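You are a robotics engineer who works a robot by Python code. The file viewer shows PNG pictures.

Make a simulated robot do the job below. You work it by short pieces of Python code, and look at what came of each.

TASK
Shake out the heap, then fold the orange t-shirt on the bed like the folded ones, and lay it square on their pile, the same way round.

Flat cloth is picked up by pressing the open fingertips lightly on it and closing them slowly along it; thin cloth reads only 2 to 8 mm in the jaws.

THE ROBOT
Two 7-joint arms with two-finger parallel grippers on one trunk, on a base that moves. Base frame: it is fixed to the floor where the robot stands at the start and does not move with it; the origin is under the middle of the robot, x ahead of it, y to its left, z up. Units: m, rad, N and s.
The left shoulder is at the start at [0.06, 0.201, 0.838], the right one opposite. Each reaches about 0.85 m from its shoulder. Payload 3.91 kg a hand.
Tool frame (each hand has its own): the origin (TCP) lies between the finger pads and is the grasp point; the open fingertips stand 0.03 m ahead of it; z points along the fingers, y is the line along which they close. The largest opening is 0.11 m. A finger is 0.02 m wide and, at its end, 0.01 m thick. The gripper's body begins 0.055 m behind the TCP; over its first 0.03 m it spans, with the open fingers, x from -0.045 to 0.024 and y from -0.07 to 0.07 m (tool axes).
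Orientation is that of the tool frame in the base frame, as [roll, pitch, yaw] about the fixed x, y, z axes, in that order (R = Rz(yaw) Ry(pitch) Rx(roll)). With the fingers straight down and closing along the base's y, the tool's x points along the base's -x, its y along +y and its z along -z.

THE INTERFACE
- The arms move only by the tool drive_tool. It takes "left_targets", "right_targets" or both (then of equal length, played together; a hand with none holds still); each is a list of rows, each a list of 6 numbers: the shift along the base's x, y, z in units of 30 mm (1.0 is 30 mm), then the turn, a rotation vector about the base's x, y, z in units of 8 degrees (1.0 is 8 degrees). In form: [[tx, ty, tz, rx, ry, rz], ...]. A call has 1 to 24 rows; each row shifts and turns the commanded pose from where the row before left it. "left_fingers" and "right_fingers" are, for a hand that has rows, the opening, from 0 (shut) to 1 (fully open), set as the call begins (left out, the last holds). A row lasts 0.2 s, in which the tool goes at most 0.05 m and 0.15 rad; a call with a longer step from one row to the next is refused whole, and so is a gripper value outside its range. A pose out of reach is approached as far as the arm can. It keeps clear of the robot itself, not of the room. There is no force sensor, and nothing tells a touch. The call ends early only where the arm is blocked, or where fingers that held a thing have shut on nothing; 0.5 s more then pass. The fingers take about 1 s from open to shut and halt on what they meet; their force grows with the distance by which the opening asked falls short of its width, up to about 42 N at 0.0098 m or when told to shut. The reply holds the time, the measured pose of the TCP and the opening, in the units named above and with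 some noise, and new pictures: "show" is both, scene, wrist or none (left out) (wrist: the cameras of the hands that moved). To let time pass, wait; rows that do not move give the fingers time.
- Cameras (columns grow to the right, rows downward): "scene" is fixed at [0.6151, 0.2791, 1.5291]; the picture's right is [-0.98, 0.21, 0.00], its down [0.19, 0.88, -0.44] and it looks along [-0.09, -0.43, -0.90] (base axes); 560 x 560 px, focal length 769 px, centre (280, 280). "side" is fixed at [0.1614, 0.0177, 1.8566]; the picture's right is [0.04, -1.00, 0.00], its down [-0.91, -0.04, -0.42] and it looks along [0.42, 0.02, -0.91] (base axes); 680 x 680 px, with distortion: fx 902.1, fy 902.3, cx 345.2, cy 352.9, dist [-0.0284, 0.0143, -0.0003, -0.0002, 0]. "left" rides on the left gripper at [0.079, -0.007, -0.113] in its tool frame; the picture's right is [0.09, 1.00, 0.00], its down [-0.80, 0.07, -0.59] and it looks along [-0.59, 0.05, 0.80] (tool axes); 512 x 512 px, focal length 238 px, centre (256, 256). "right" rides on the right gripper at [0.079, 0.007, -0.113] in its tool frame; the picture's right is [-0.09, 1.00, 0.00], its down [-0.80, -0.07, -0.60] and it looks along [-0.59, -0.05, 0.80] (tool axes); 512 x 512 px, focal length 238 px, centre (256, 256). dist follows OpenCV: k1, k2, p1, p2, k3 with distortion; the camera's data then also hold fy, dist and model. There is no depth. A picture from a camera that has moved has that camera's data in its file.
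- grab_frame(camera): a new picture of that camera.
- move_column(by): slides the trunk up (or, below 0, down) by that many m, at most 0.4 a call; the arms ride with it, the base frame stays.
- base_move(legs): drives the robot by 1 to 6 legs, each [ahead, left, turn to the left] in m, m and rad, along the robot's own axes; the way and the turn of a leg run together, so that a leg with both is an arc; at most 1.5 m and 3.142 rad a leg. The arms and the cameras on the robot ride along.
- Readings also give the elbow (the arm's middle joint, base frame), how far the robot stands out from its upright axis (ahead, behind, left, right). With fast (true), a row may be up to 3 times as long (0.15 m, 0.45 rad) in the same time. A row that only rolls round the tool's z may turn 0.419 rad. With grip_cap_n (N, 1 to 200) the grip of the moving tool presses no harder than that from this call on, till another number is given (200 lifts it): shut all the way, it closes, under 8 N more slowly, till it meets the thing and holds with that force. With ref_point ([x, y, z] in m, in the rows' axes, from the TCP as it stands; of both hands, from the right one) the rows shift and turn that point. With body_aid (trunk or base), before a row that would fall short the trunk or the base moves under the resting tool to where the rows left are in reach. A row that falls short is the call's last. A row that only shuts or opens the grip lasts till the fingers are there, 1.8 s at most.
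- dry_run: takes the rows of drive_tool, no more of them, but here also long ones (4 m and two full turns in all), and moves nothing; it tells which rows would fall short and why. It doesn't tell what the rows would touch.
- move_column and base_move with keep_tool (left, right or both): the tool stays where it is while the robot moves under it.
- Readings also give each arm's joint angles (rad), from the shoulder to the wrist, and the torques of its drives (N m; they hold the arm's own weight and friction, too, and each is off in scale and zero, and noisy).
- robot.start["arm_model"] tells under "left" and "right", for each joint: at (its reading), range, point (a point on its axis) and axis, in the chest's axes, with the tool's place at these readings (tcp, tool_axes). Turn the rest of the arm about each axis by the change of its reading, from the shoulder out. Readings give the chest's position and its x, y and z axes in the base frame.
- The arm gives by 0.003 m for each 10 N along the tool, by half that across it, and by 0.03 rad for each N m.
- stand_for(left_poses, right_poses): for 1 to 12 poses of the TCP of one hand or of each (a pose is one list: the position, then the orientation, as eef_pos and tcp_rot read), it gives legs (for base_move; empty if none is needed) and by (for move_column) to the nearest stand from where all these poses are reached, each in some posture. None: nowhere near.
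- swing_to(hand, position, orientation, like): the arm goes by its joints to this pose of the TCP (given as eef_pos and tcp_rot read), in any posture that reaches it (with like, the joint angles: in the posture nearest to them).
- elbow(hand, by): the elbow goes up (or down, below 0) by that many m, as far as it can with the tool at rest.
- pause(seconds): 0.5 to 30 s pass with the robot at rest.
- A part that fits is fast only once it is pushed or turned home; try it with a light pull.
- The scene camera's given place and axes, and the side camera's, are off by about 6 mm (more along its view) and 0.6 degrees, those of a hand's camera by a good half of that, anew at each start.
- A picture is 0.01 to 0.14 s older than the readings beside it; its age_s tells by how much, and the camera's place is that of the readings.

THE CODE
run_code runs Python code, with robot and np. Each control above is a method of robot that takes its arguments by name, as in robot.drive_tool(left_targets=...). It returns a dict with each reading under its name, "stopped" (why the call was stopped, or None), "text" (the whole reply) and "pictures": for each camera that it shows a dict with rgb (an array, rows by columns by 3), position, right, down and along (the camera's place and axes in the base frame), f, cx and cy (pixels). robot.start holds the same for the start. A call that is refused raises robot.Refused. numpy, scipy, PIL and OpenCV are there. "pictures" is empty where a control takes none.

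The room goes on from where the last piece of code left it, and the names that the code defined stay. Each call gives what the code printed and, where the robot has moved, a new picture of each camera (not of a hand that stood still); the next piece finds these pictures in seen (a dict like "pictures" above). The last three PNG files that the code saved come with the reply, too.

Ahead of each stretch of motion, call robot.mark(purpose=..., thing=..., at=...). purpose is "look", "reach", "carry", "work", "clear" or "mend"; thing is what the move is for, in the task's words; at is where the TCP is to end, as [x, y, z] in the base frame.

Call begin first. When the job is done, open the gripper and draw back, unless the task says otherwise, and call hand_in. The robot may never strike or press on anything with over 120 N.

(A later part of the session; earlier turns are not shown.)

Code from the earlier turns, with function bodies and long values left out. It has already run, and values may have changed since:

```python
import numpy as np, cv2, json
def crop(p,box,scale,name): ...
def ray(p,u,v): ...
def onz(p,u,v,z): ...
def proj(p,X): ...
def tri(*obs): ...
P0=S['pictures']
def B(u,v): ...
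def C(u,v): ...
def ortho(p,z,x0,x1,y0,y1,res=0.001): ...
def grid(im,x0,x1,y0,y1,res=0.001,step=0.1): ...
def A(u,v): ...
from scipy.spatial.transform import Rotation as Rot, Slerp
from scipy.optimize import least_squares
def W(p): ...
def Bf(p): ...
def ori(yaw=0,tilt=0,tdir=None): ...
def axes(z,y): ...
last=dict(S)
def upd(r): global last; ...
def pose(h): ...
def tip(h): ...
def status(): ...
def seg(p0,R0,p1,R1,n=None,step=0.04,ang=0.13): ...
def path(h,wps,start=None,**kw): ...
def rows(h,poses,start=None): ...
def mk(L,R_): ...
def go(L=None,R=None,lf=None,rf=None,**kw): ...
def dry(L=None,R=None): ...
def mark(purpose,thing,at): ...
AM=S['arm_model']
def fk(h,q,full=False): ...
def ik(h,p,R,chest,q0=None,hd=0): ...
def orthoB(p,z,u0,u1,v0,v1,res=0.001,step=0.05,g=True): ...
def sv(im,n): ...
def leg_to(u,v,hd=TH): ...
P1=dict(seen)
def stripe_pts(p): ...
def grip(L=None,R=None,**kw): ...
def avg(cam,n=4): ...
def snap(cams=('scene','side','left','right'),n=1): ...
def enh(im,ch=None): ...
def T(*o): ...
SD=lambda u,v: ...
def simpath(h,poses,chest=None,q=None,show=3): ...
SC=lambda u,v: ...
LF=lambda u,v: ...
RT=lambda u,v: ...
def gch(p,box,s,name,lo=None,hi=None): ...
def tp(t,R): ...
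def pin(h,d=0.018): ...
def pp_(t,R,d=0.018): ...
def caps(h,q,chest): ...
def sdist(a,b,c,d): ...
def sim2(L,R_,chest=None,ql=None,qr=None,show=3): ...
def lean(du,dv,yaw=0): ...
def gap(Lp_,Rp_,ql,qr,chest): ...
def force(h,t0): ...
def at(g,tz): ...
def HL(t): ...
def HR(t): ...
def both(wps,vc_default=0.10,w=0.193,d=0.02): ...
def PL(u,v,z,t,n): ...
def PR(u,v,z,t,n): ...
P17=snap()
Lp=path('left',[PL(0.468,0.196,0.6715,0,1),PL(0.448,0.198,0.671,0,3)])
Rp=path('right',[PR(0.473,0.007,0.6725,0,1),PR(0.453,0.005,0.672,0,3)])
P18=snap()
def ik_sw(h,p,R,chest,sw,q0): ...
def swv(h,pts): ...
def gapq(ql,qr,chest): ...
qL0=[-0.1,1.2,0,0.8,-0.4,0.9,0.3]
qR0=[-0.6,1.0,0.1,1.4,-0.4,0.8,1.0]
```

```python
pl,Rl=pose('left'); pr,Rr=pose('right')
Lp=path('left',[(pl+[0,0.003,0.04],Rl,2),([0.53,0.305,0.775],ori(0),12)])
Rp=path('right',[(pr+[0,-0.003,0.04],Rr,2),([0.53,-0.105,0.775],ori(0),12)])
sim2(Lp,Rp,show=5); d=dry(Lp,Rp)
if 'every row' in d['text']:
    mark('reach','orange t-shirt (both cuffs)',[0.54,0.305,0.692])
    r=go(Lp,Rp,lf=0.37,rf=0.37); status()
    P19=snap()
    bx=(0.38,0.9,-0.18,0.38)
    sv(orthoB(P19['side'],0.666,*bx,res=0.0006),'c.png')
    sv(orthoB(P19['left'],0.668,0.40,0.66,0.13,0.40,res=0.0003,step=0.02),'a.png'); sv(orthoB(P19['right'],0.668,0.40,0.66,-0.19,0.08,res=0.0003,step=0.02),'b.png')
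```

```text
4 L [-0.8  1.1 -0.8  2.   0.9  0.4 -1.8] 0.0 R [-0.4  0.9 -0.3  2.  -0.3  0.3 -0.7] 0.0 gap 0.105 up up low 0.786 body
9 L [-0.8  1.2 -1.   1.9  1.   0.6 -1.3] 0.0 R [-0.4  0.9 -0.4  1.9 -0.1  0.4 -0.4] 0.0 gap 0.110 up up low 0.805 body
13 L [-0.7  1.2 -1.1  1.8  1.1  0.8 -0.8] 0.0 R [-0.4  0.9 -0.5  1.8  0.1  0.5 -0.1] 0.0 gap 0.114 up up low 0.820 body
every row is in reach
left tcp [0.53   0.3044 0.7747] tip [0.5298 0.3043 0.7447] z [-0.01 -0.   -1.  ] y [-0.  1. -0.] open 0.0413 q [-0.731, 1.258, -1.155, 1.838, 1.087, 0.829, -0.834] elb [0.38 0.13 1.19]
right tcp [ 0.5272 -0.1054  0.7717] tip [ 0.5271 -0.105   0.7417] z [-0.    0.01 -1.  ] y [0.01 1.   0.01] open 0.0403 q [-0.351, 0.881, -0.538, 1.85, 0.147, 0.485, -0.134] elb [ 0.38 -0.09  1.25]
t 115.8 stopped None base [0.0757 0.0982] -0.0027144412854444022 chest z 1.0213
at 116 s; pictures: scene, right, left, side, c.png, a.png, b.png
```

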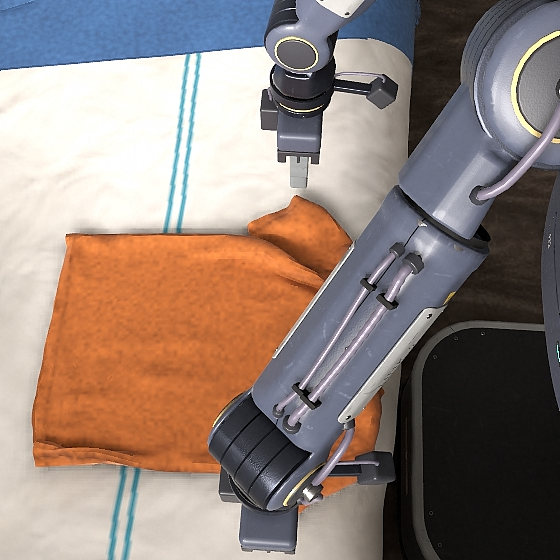

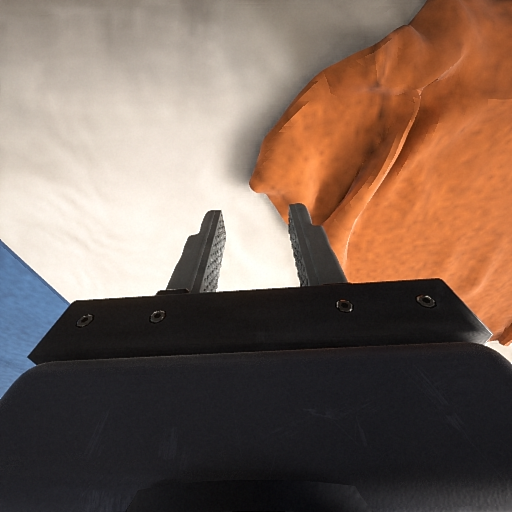

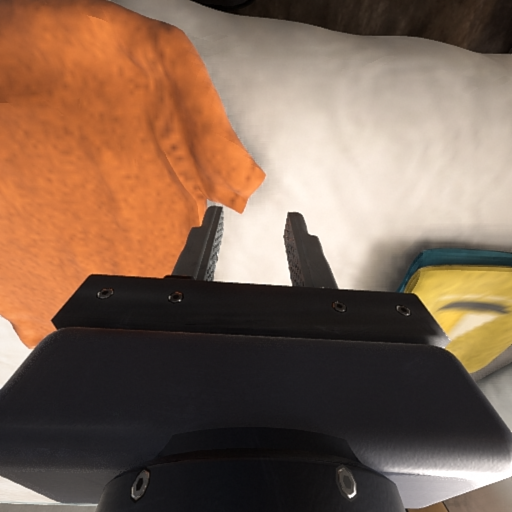

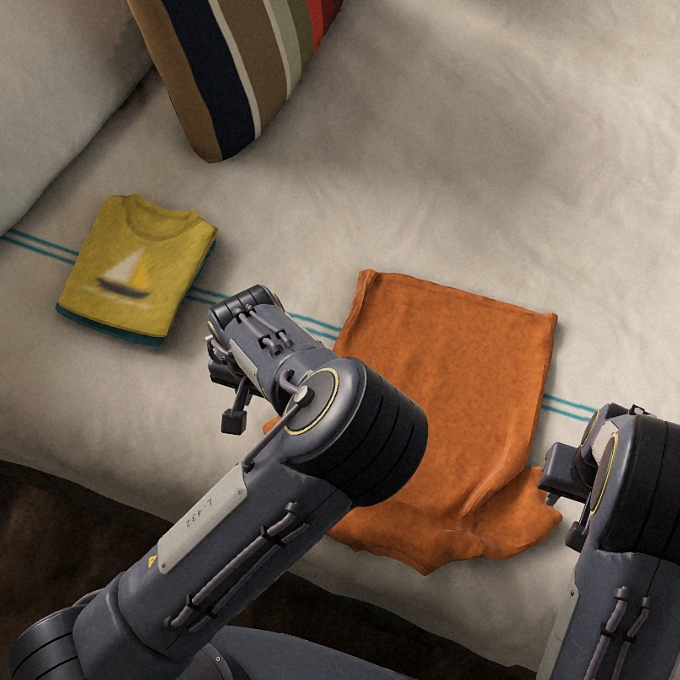

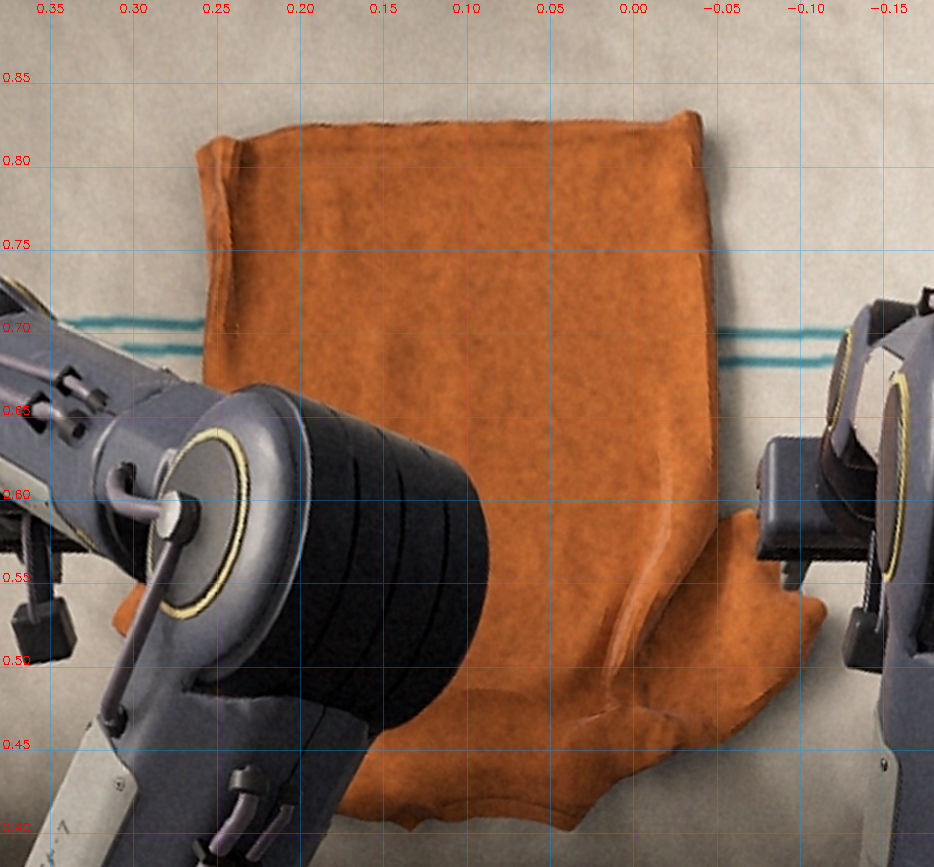

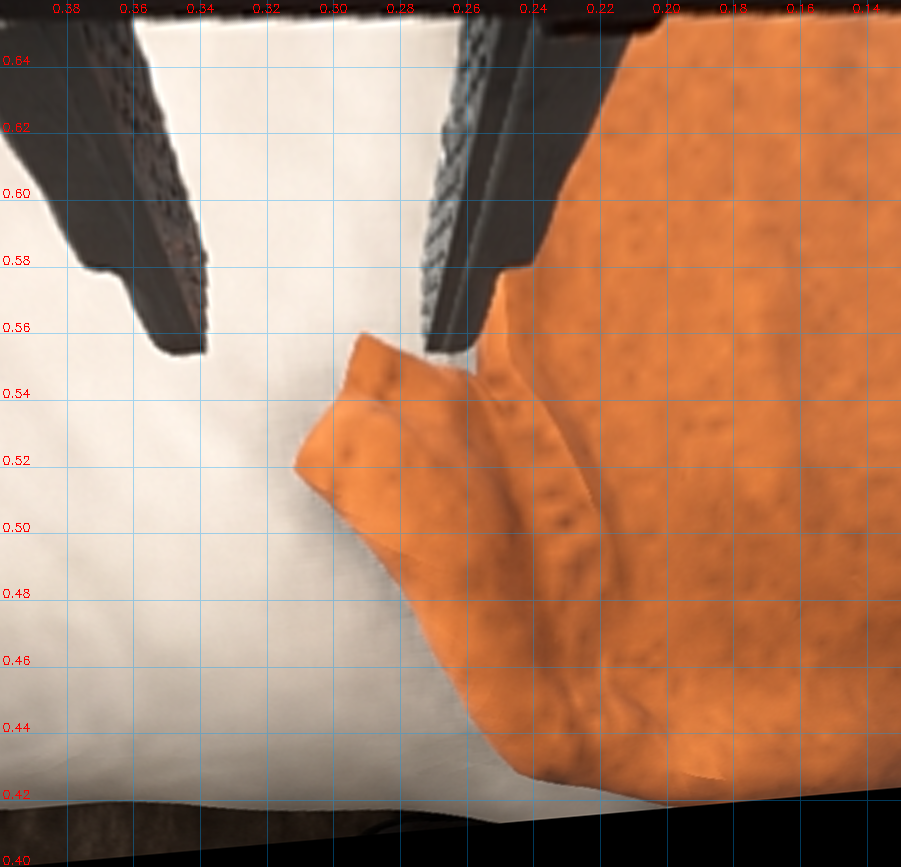

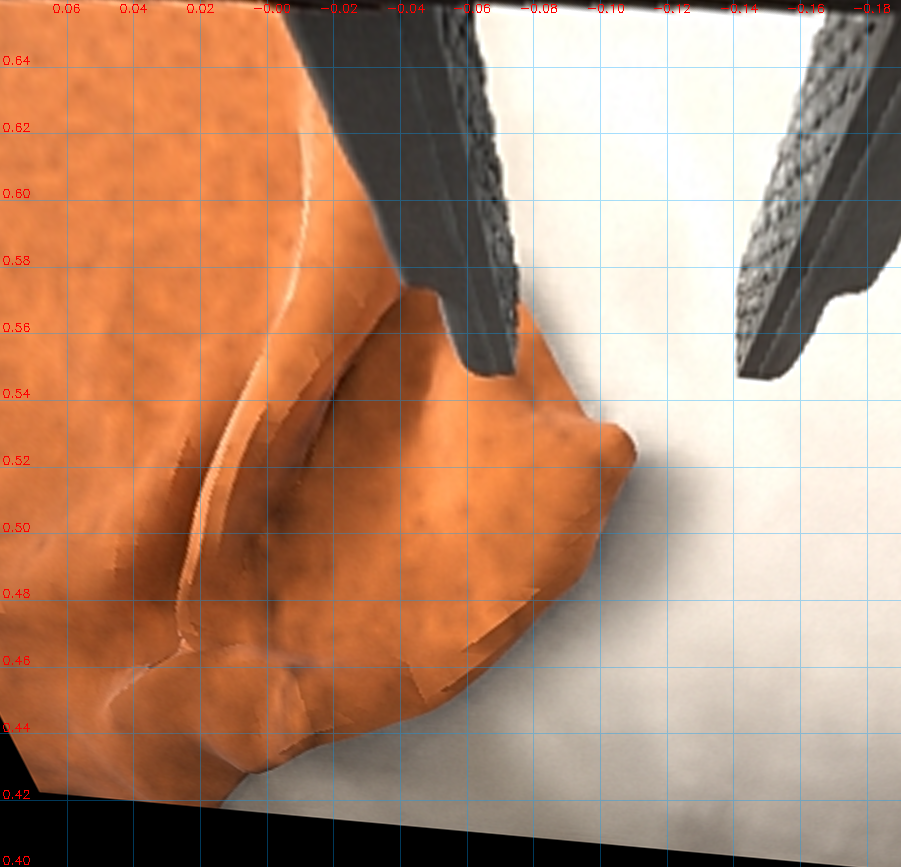

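```python
r=upd(robot.elbow(hand='left',by=0.07)); status(); print(swv('left',fk('left',last['left_joint angles'],True)[2]))
gl=[0.524,0.293]; gr=[0.522,-0.090]
r=go(path('left',[(at(gl,0.678),ori(0),3)]),path('right',[(at(gr,0.678),ori(0),3)]),lf=0.4,rf=0.4)
tl,tr=last['left_joint torques'],last['right_joint torques']
r=go(path('left',[(at(gl,0.6605),ori(0),2)]),path('right',[(at(gr,0.6605),ori(0),2)])); status()
print(force('left',tl),force('right',tr))
P20=snap(('left','right'))
crop(P20['left'],(150,100,370,300),4.5,'a.png'); crop(P20['right'],(150,100,370,300),4.5,'b.png')
```

```text
left tcp [0.5303 0.3049 0.7749] tip [0.5302 0.3048 0.7449] z [-0. -0. -1.] y [ 0.  1. -0.] open 0.0413 q [-0.48, 0.953, -0.714, 1.84, 0.433, 0.534, -0.367] elb [0.38 0.25 1.25]
right tcp [ 0.527  -0.1049  0.7716] tip [ 0.5269 -0.1046  0.7416] z [-0.    0.01 -1.  ] y [0.   1.   0.01] open 0.0403 q [-0.349, 0.885, -0.536, 1.852, 0.147, 0.482, -0.138] elb [ 0.38 -0.09  1.26]
t 117.0 stopped None base [0.0757 0.0982] -0.0027144412854444022 chest z 1.0224
-12.302119201659469
left tcp [0.5245 0.293  0.6938] tip [0.5246 0.2929 0.6638] z [ 0. -0. -1.] y [ 0.  1. -0.] open 0.0441 q [-0.342, 1.131, -0.564, 1.798, 0.494, 0.342, -0.401] elb [0.42 0.25 1.19]
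right tcp [ 0.5219 -0.0904  0.6921] tip [ 0.5221 -0.0903  0.6621] z [ 0.01  0.01 -1.  ] y [0.   1.   0.01] open 0.0441 q [-0.265, 1.094, -0.452, 1.806, 0.182, 0.3, -0.129] elb [ 0.43 -0.08  1.2 ]
t 119.1 stopped None base [0.0757 0.0982] -0.0027144412854444022 chest z 1.0228
[-1.4  1.3 10.4] [ 1.2 -1.8  8.1]
at 119 s; pictures: scene, right, left, side, a.png, b.png
```

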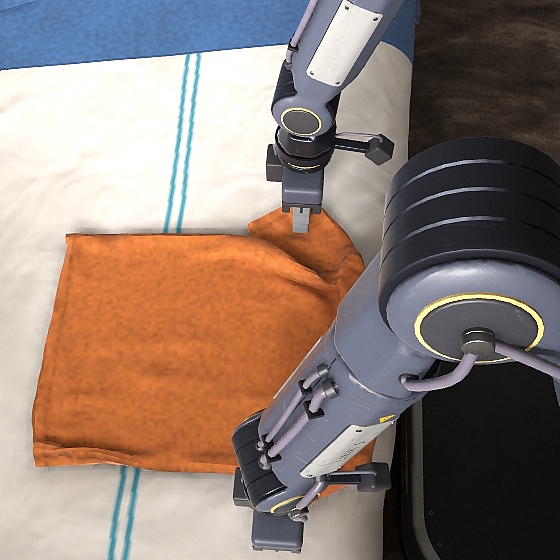

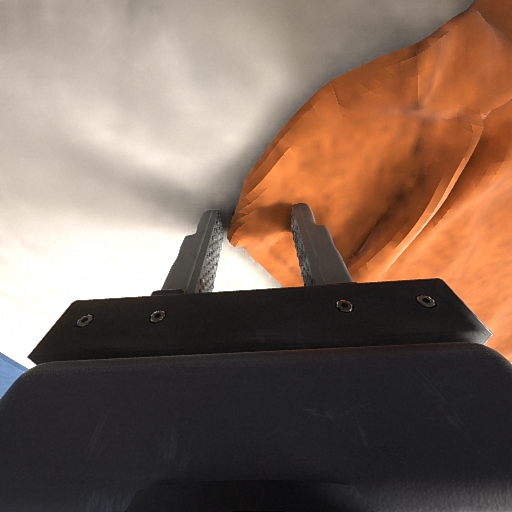

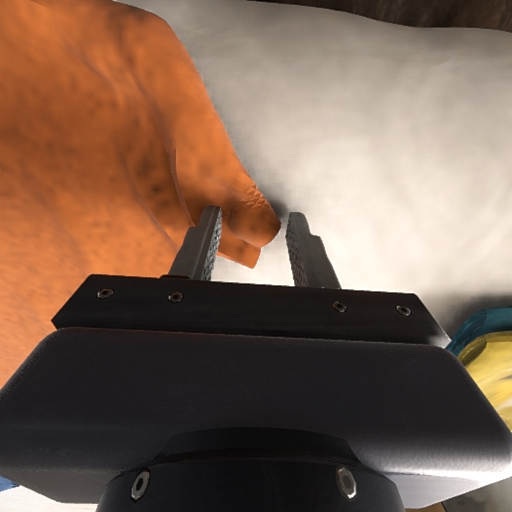

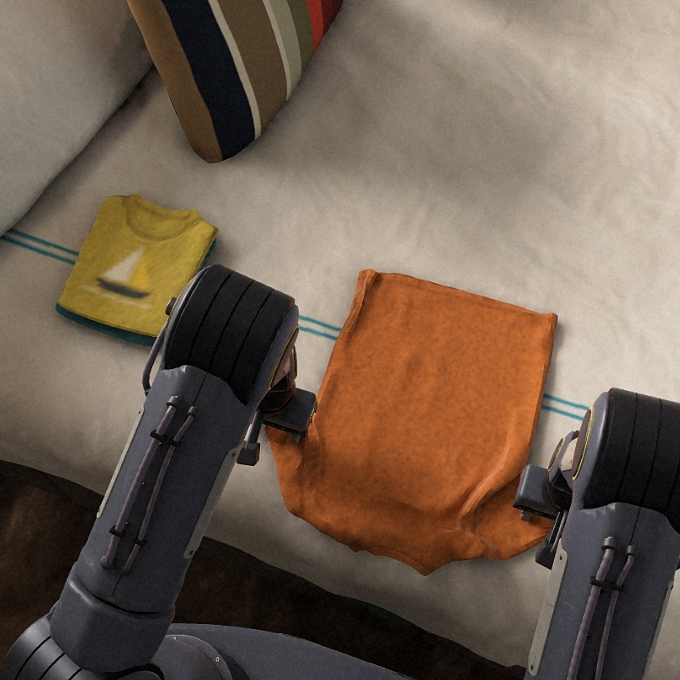

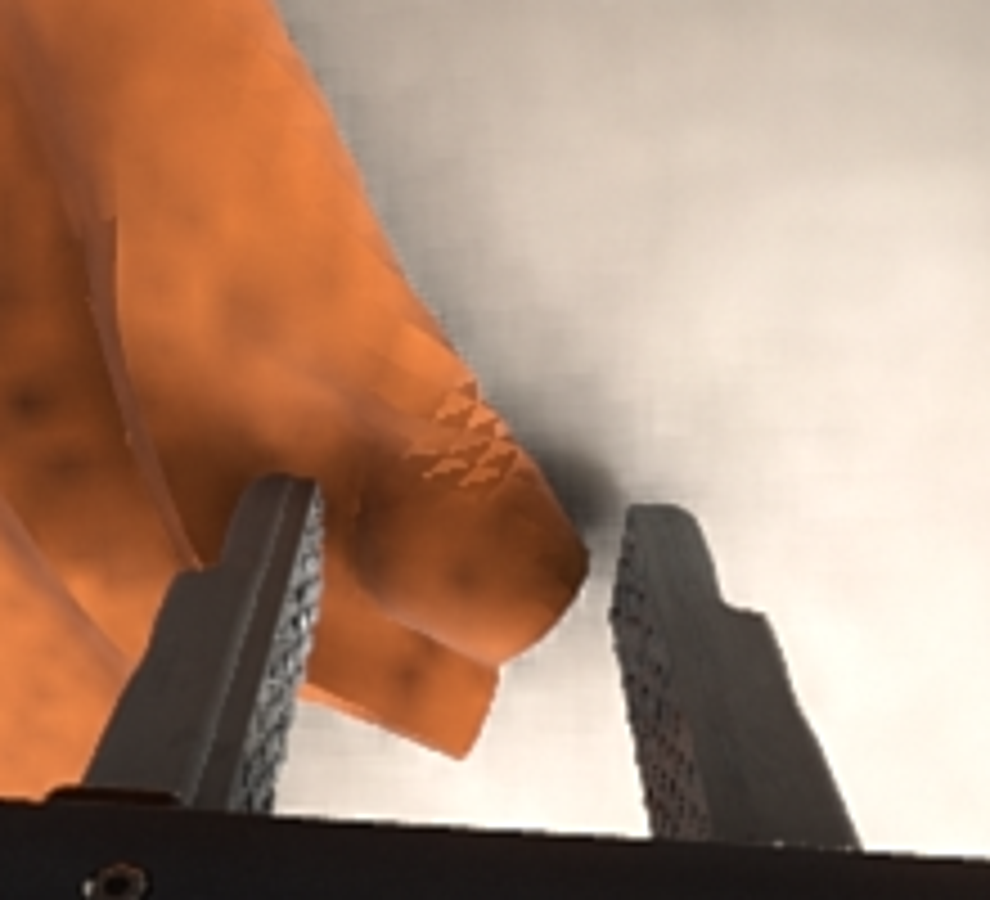

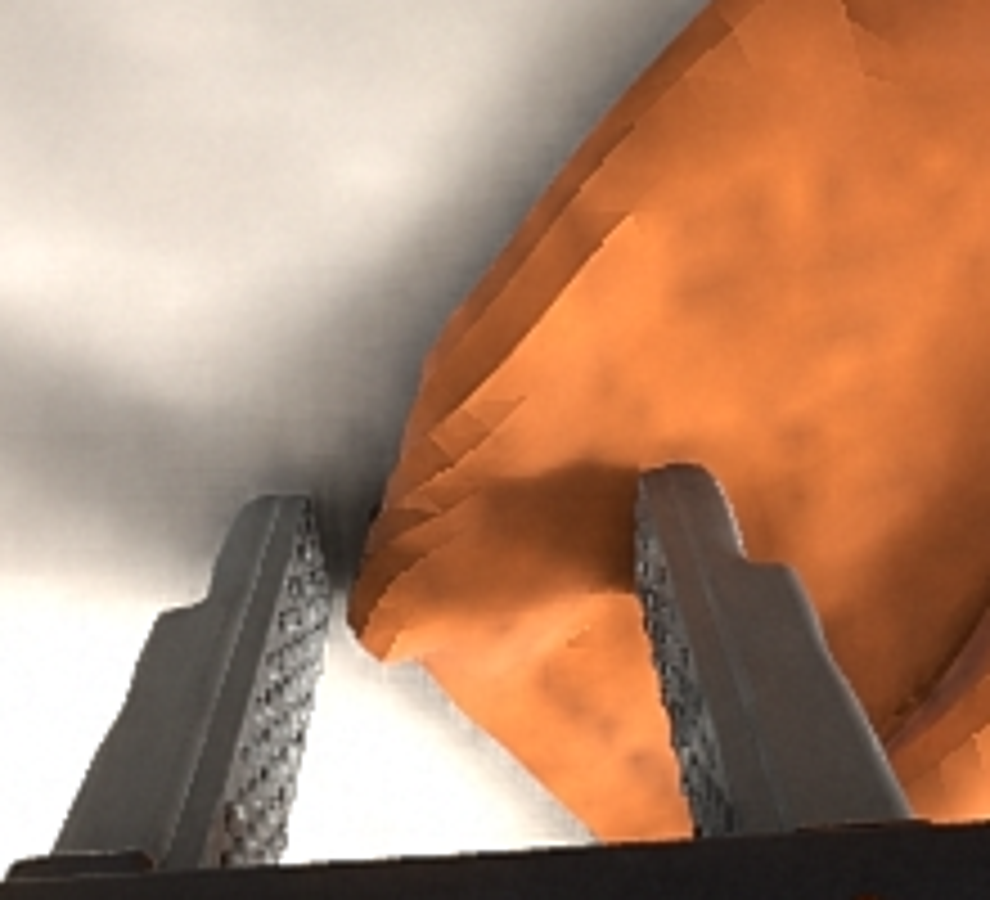

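```python
for o in (0.2,0.0): r=grip(o,o)
print(last['left_opening'],last['right_opening'])
mark('work','orange t-shirt (pull the sleeves straight)',[0.535,0.30,0.705])
r=go(path('left',[(at([0.527,0.295],0.678),ori(0),1),(at([0.532,0.303],0.676),ori(0),2)]),path('right',[(at([0.524,-0.095],0.678),ori(0),1),(at([0.53,-0.122],0.676),ori(0),2)])); status()
P21=snap()
bx=(0.36,0.88,-0.18,0.38)
sv(orthoB(P21['side'],0.666,*bx,res=0.0006),'c.png')
```

```text
0.0056 0.0056
left tcp [0.5308 0.3044 0.7027] tip [0.5309 0.3046 0.6727] z [ 0.    0.01 -1.  ] y [-0.    1.    0.01] open 0.0046 q [-0.346, 1.112, -0.593, 1.787, 0.476, 0.374, -0.396] elb [0.42 0.26 1.2 ]
right tcp [ 0.5303 -0.1229  0.7041] tip [ 0.5301 -0.1229  0.6741] z [-0.01  0.   -1.  ] y [-0.  1.  0.] open 0.0032 q [-0.206, 1.044, -0.469, 1.782, 0.147, 0.358, -0.18] elb [ 0.42 -0.1   1.2 ]
t 126.3 stopped None base [0.0757 0.0982] -0.0027144412854444022 chest z 1.0224
at 126 s; pictures: scene, right, left, side, c.png
```

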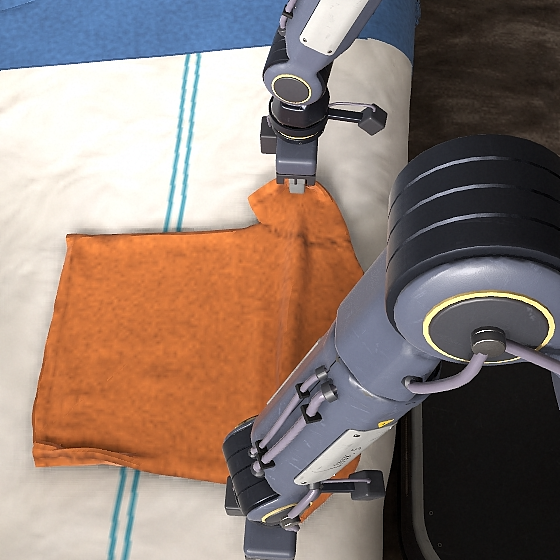

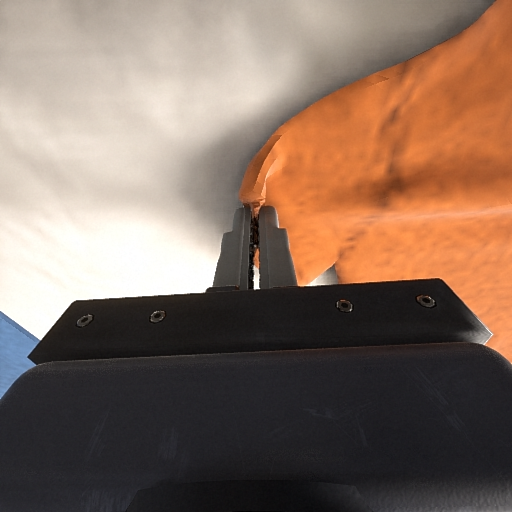

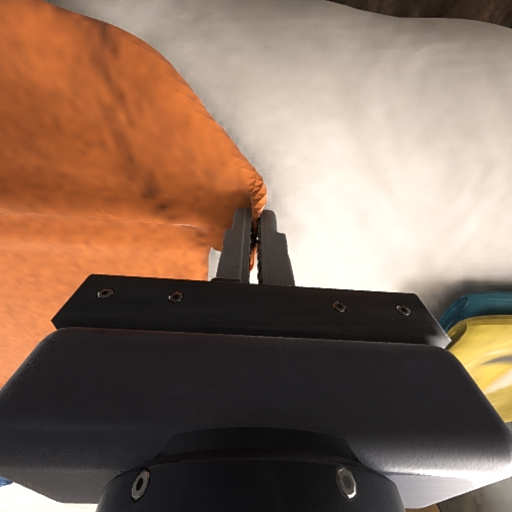

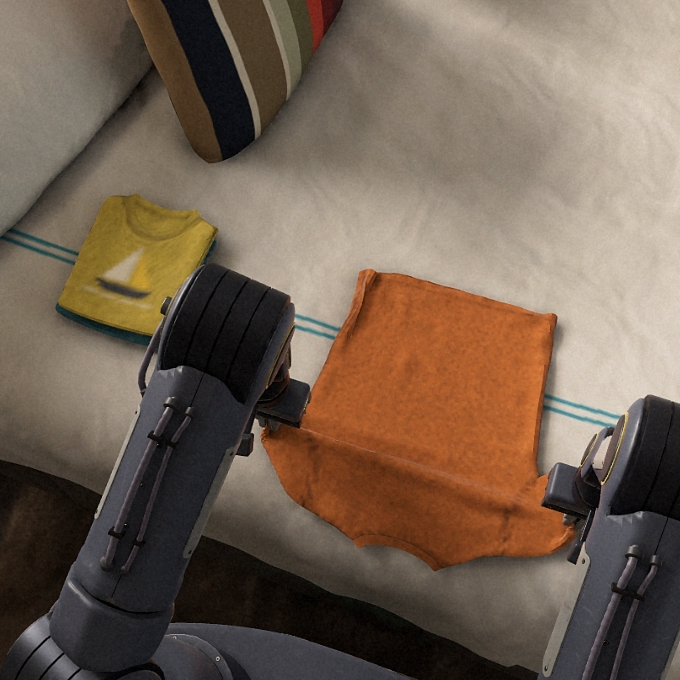

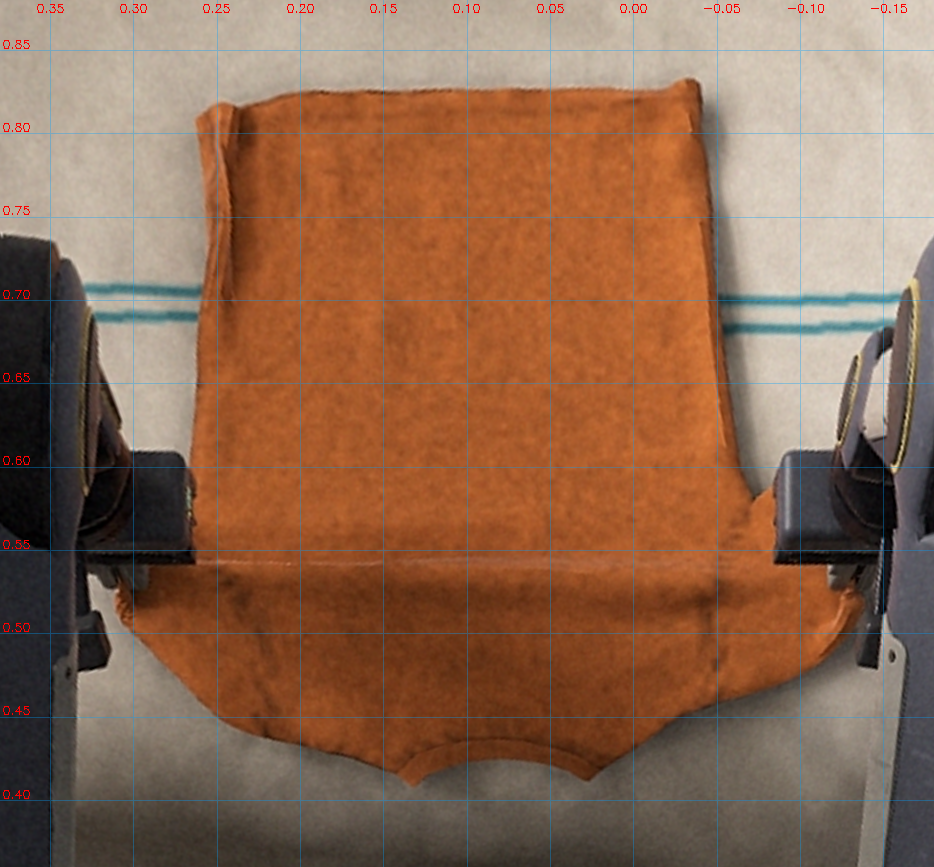

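```python
L1=lambda u,v:(P1['left'],110+u/3.5,110+v/3.5)
R1=lambda u,v:(P1['right'],312+u/5,160+v/5)
print('near right',T(A(612,748),L1(737,298)))
print('near left',T(A(128,598),L1(1065,322)))
print('far right',T(A(848,265),L1(660,585),R1(820,607)))
print('neck right',T(A(748,180),L1(722,616),R1(905,642)))
print('teal near right',T(A(590,795),L1(752,268)))
for z in (0.685,0.695,0.705):
    c=np.array([Bf(onz(*A(*uv),z)) for uv in [(335,135),(848,265),(615,750),(125,600),(480,108),(748,180),(610,190),(370,705)]]); print(z,c[:,:2].round(3).tolist())
sv(orthoB(P0['side'],0.695,0.55,0.85,0.43,0.73,res=0.0003,step=0.02),'a.png')
```

```text
near right (array([0.613, 0.501, 0.655]), array([0.004, 0.004]))
near left (array([0.595, 0.653, 0.7  ]), array([0.004, 0.004]))
far right (array([0.793, 0.49 , 0.686]), array([0.007, 0.002, 0.005]))
neck right (array([0.811, 0.533, 0.692]), array([0.006, 0.003, 0.003]))
teal near right (array([0.586, 0.494, 0.682]), array([0.004, 0.004]))
0.685 [[0.792, 0.675], [0.8, 0.487], [0.606, 0.489], [0.605, 0.663], [0.819, 0.632], [0.821, 0.532], [0.802, 0.576], [0.595, 0.57]]
0.695 [[0.787, 0.67], [0.794, 0.483], [0.602, 0.485], [0.601, 0.658], [0.813, 0.627], [0.815, 0.528], [0.796, 0.571], [0.592, 0.566]]
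0.705 [[0.781, 0.665], [0.789, 0.479], [0.598, 0.481], [0.597, 0.652], [0.807, 0.622], [0.809, 0.524], [0.791, 0.567], [0.588, 0.562]]
at 126 s; pictures: a.png
```

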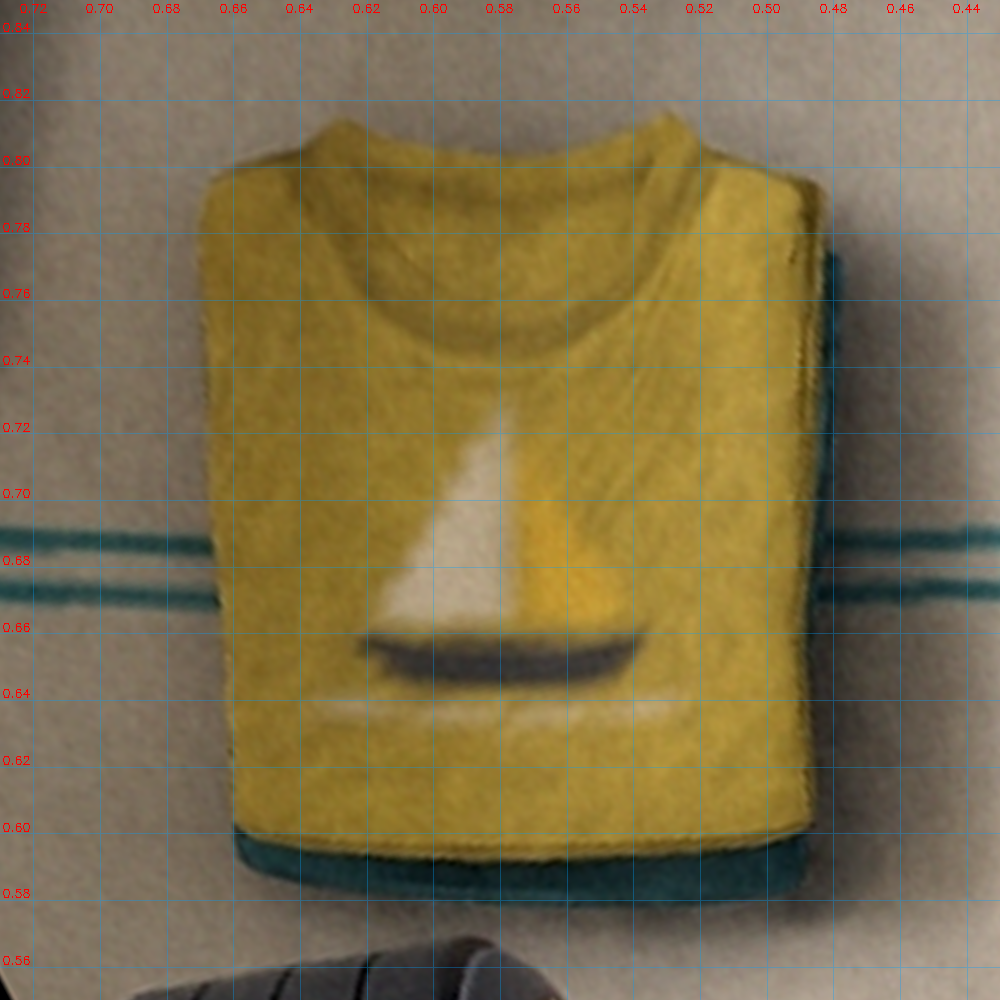

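```python
def arc(h,pts,R=None):
    R=ori(0) if R is None else R
    return path(h,[(tp(p[:3],R if len(p)<5 else p[4]),R if len(p)<5 else p[4],p[3]) for p in pts])
Lp=arc('left',[(0.533,0.283,0.713,2),(0.537,0.235,0.752,2),(0.541,0.175,0.764,2),(0.545,0.115,0.74,2),(0.548,0.076,0.705,2),(0.549,0.066,0.677,2)])
sim2(Lp,None,show=3); d=dry(Lp,None)
if 'every row' in d['text']:
    mark('work','orange t-shirt (fold the left sleeve in)',[0.549,0.066,0.707])
    r=go(Lp,None); status()
    P22=snap()
    sv(orthoB(P22['side'],0.668,*bx,res=0.0006),'c.png'); sv(orthoB(P22['scene'],0.668,*bx,res=0.0006),'b.png')
```

```text
2 L [-0.5  1.  -0.7  1.8  0.5  0.5 -0.3] 0.0 R [-0.2  1.  -0.5  1.8  0.1  0.4 -0.2] 0 gap 0.206 up up low 0.751 body
5 L [-0.8  1.1 -0.7  1.7  0.5  0.7 -0.1] 0.0 R [-0.2  1.  -0.5  1.8  0.1  0.4 -0.2] 0 gap 0.146 body body low 0.751 body
8 L [-0.8  1.3 -0.6  1.6  0.5  0.7  0.1] 0.0 R [-0.2  1.  -0.5  1.8  0.1  0.4 -0.2] 0 gap 0.058 body body low 0.751 body
11 L [-0.8  1.4 -0.6  1.5  0.6  0.6  0.1] 0.0 R [-0.2  1.  -0.5  1.8  0.1  0.4 -0.2] 0 gap 0.021 body body low 0.751 body
every row is in reach
left tcp [0.5491 0.0661 0.7067] tip [0.5491 0.0661 0.6767] z [ 0.  0. -1.] y [0. 1. 0.] open 0.0042 q [-0.826, 1.389, -0.609, 1.457, 0.546, 0.639, 0.14] elb [0.36 0.09 1.16]
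right tcp [ 0.53   -0.1241  0.7038] tip [ 0.5298 -0.1242  0.6738] z [-0. -0. -1.] y [-0.  1. -0.] open 0.0032 q [-0.208, 1.042, -0.471, 1.784, 0.145, 0.358, -0.178] elb [ 0.42 -0.1   1.2 ]
t 129.3 stopped None base [0.0757 0.0982] -0.0027144412854444022 chest z 1.0218
at 129 s; pictures: scene, left, side, c.png, b.png
```

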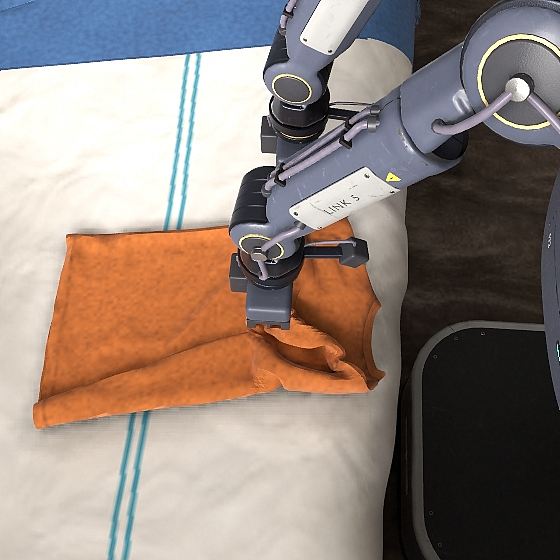

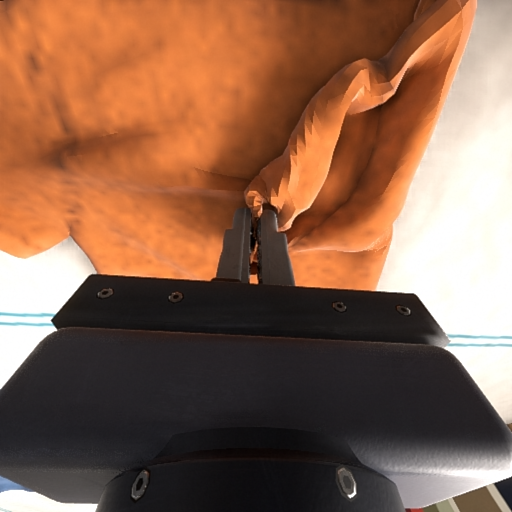

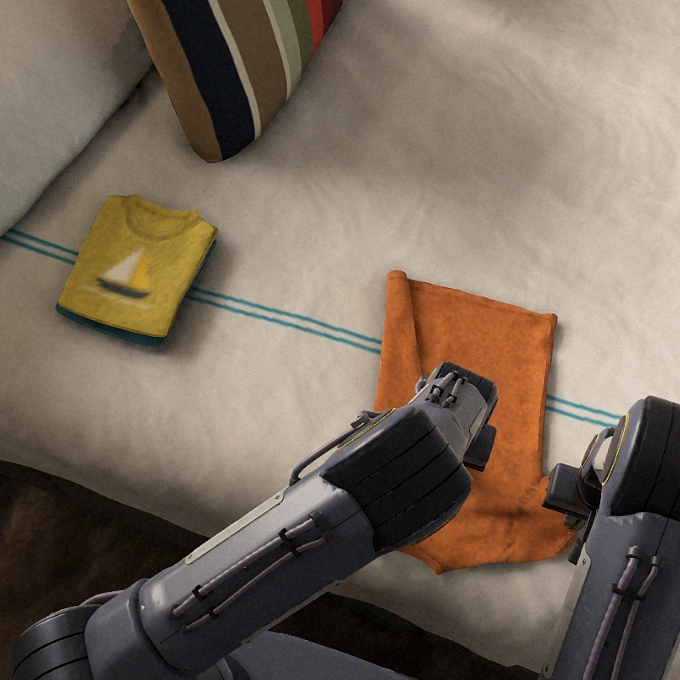

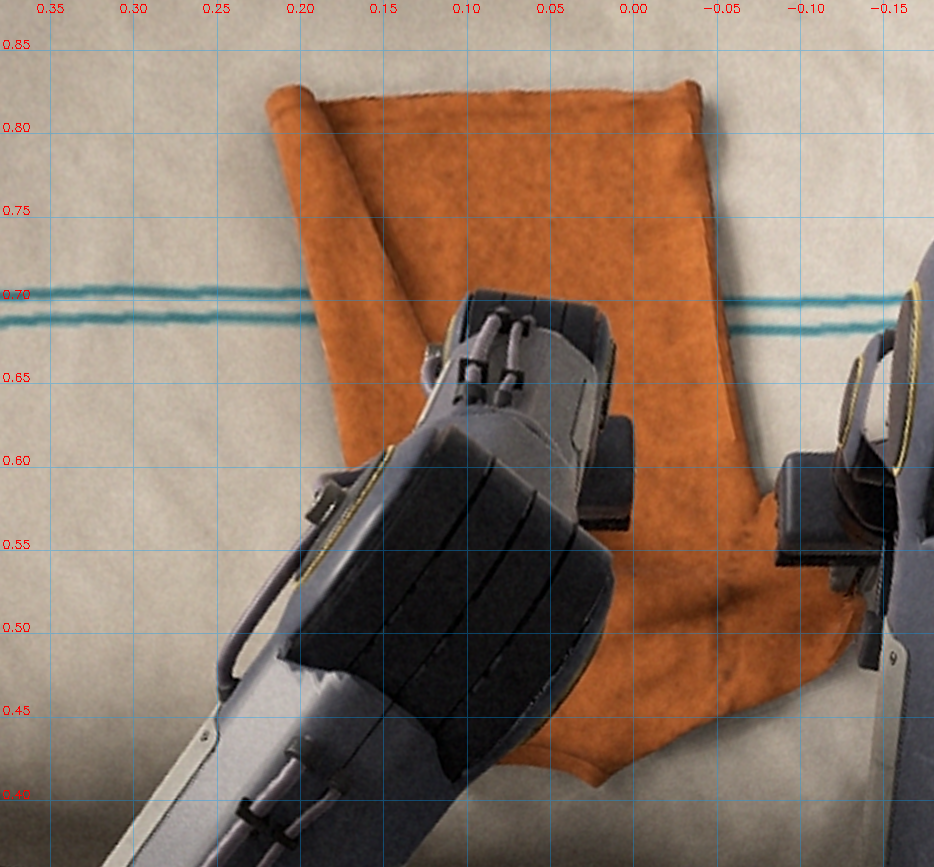

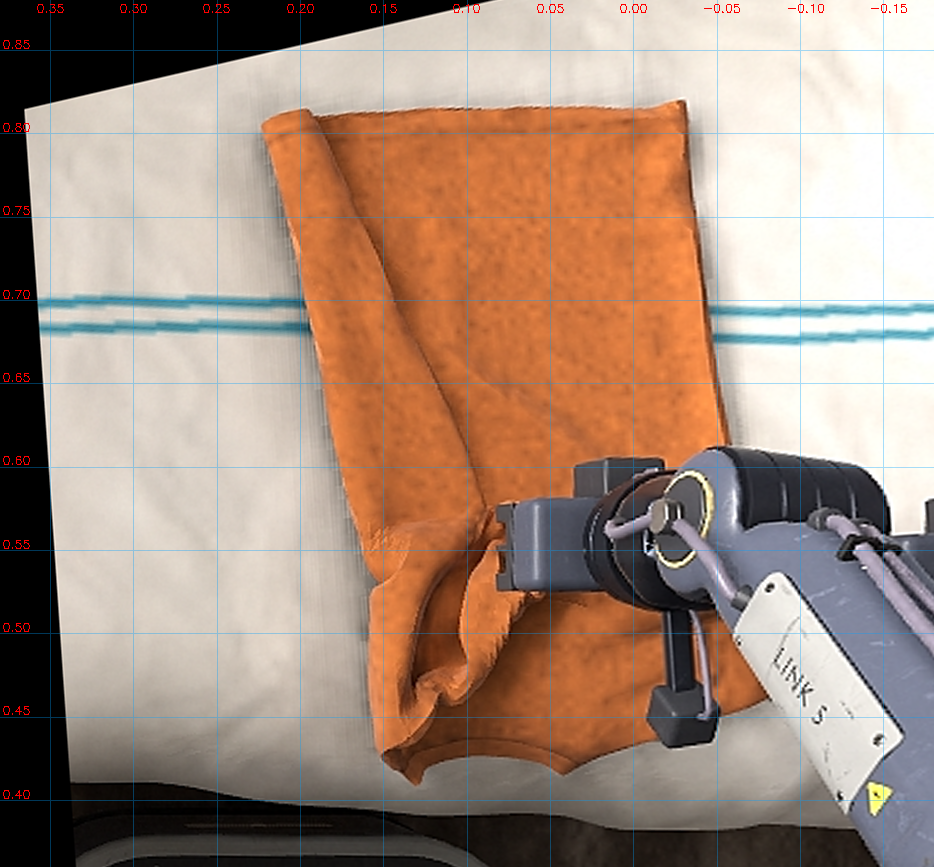

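```python
Lp=arc('left',[(0.546,0.10,0.715,2),(0.541,0.16,0.745,2),(0.538,0.215,0.733,2),(0.540,0.165,0.73,2),(0.543,0.124,0.705,2),(0.544,0.110,0.678,2)])
mark('mend','orange t-shirt (move the left fold outward)',[0.544,0.11,0.708])
r=go(Lp,None); status()
P22=snap()
sv(orthoB(P22['side'],0.668,*bx,res=0.0006),'c.png'); sv(orthoB(P22['scene'],0.668,*bx,res=0.0006),'b.png')
```

```text
left tcp [0.5438 0.1099 0.7086] tip [0.5437 0.11   0.6786] z [-0.  0. -1.] y [-0.  1.  0.] open 0.0042 q [-0.768, 1.326, -0.611, 1.567, 0.553, 0.574, 0.04] elb [0.37 0.12 1.18]
right tcp [ 0.53   -0.124   0.7038] tip [ 0.5298 -0.1241  0.6738] z [-0. -0. -1.] y [-0.  1. -0.] open 0.0032 q [-0.208, 1.042, -0.471, 1.784, 0.145, 0.358, -0.178] elb [ 0.42 -0.1   1.2 ]
t 132.2 stopped None base [0.0757 0.0982] -0.0027144412854444022 chest z 1.0218
at 132 s; pictures: scene, left, side, c.png, b.png
```

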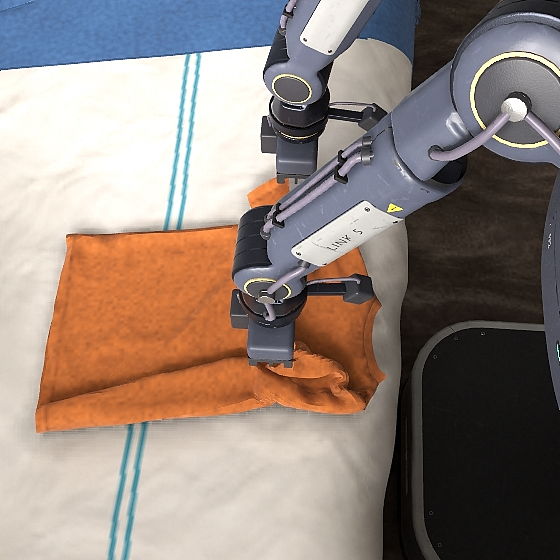

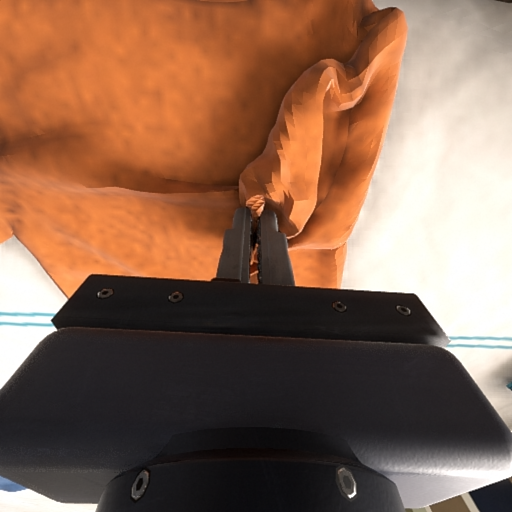

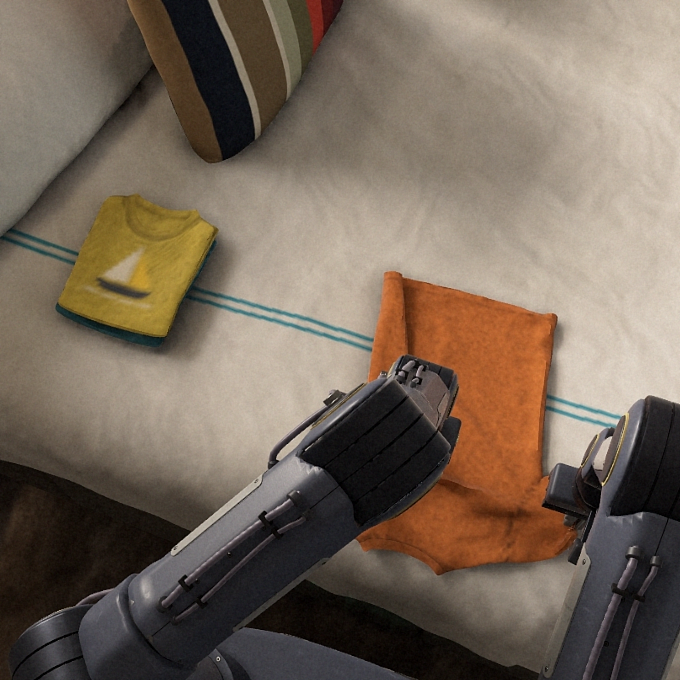

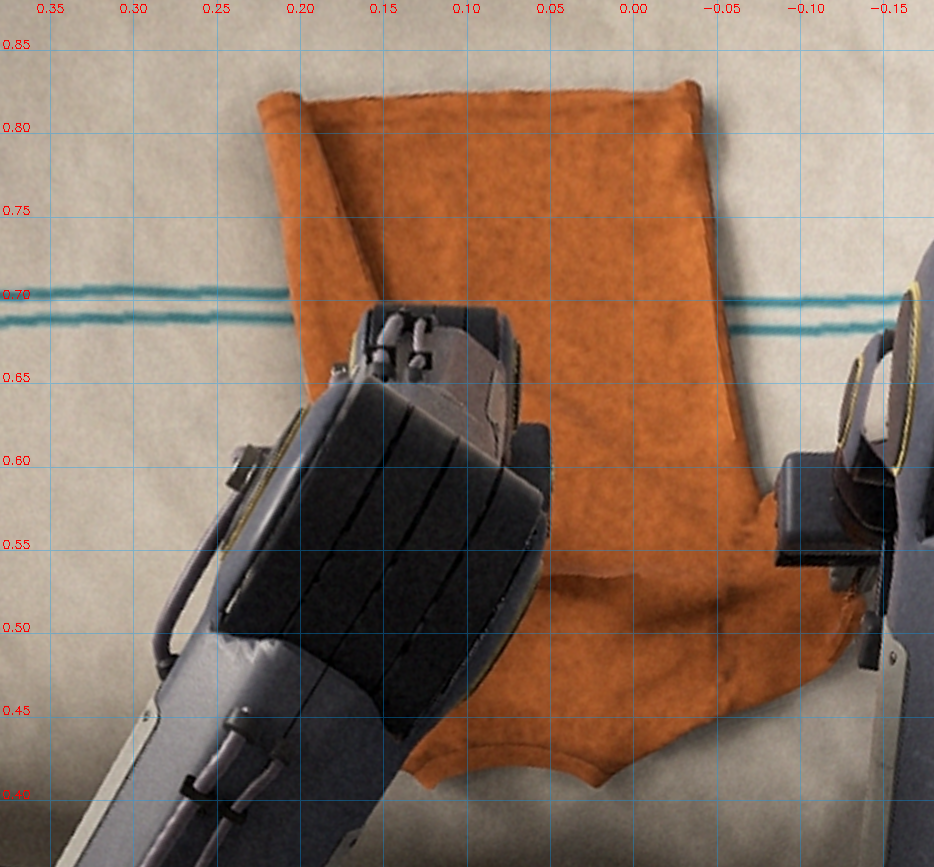

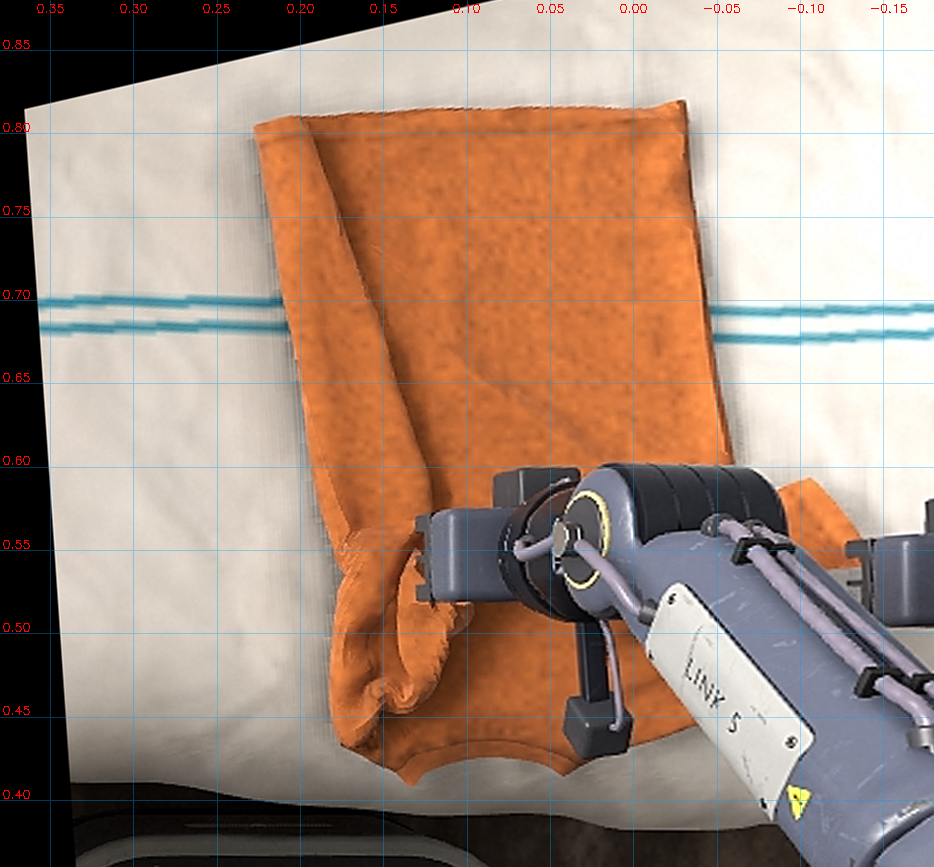

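```python
pl,Rl=pose('left'); pr,Rr=pose('right')
RH=ori(4,24,4)
Lp=path('left',[(pl,Rl,2),(pl+[0,0,0.05],Rl,2),(tp([0.66,0.22,0.77],ori(2,12,2)),ori(2,12,2),4),(tp([0.785,0.215,0.74],RH),RH,4)])
Rp=arc('right',[(0.53,-0.124,0.674,7),(0.528,-0.104,0.713,2),(0.524,-0.06,0.745,2),(0.52,-0.005,0.752,2),(0.517,0.038,0.725,2),(0.515,0.06,0.70,1),(0.514,0.064,0.68,1)])
sim2(Lp,Rp,show=2); d=dry(Lp,Rp)
```

```text
1 L [-0.8  1.3 -0.6  1.6  0.6  0.6  0. ] 0.0 R [-0.2  1.  -0.5  1.8  0.1  0.4 -0.2] 0.0 gap 0.064 body body low 0.749 body
3 L [-0.8  1.2 -0.7  1.6  0.5  0.7  0.1] 0.0 R [-0.2  1.  -0.5  1.8  0.1  0.4 -0.2] 0.0 gap 0.074 body body low 0.749 body
5 L [-0.7  1.2 -0.7  1.6  0.5  0.6 -0. ] 0.0 R [-0.2  1.  -0.5  1.8  0.1  0.4 -0.2] 0.0 gap 0.141 body body low 0.749 body
7 L [-0.6  1.1 -0.7  1.5  0.5  0.6 -0.1] 0.0 R [-0.3  1.  -0.5  1.8  0.1  0.4 -0.2] 0.0 gap 0.167 up up low 0.768 body
9 L [-0.5  1.2 -0.7  1.3  0.5  0.6 -0.1] 0.0 R [-0.4  0.9 -0.5  1.8  0.2  0.5 -0.1] 0.0 gap 0.146 up fore low 0.804 body
11 L [-0.5  1.4 -0.8  1.   0.5  0.5 -0. ] 0.0 R [-0.5  0.9 -0.5  1.8  0.2  0.5  0. ] 0.0 gap 0.107 up fore low 0.809 wrist
13 L [-0.5  1.4 -0.8  1.   0.5  0.5 -0. ] 0 R [-0.6  1.  -0.5  1.8  0.2  0.5  0.1] 0.0 gap 0.066 up fore low 0.809 wrist
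15 L [-0.5  1.4 -0.8  1.   0.5  0.5 -0. ] 0 R [-0.7  1.2 -0.5  1.7  0.3  0.5  0.2] 0.0 gap 0.031 up fore low 0.775 body
16 L [-0.5  1.4 -0.8  1.   0.5  0.5 -0. ] 0 R [-0.7  1.2 -0.5  1.7  0.3  0.4  0.2] 0.0 gap 0.027 up fore low 0.755 body
every row is in reach
at 132 s; pictures: scene, side
```

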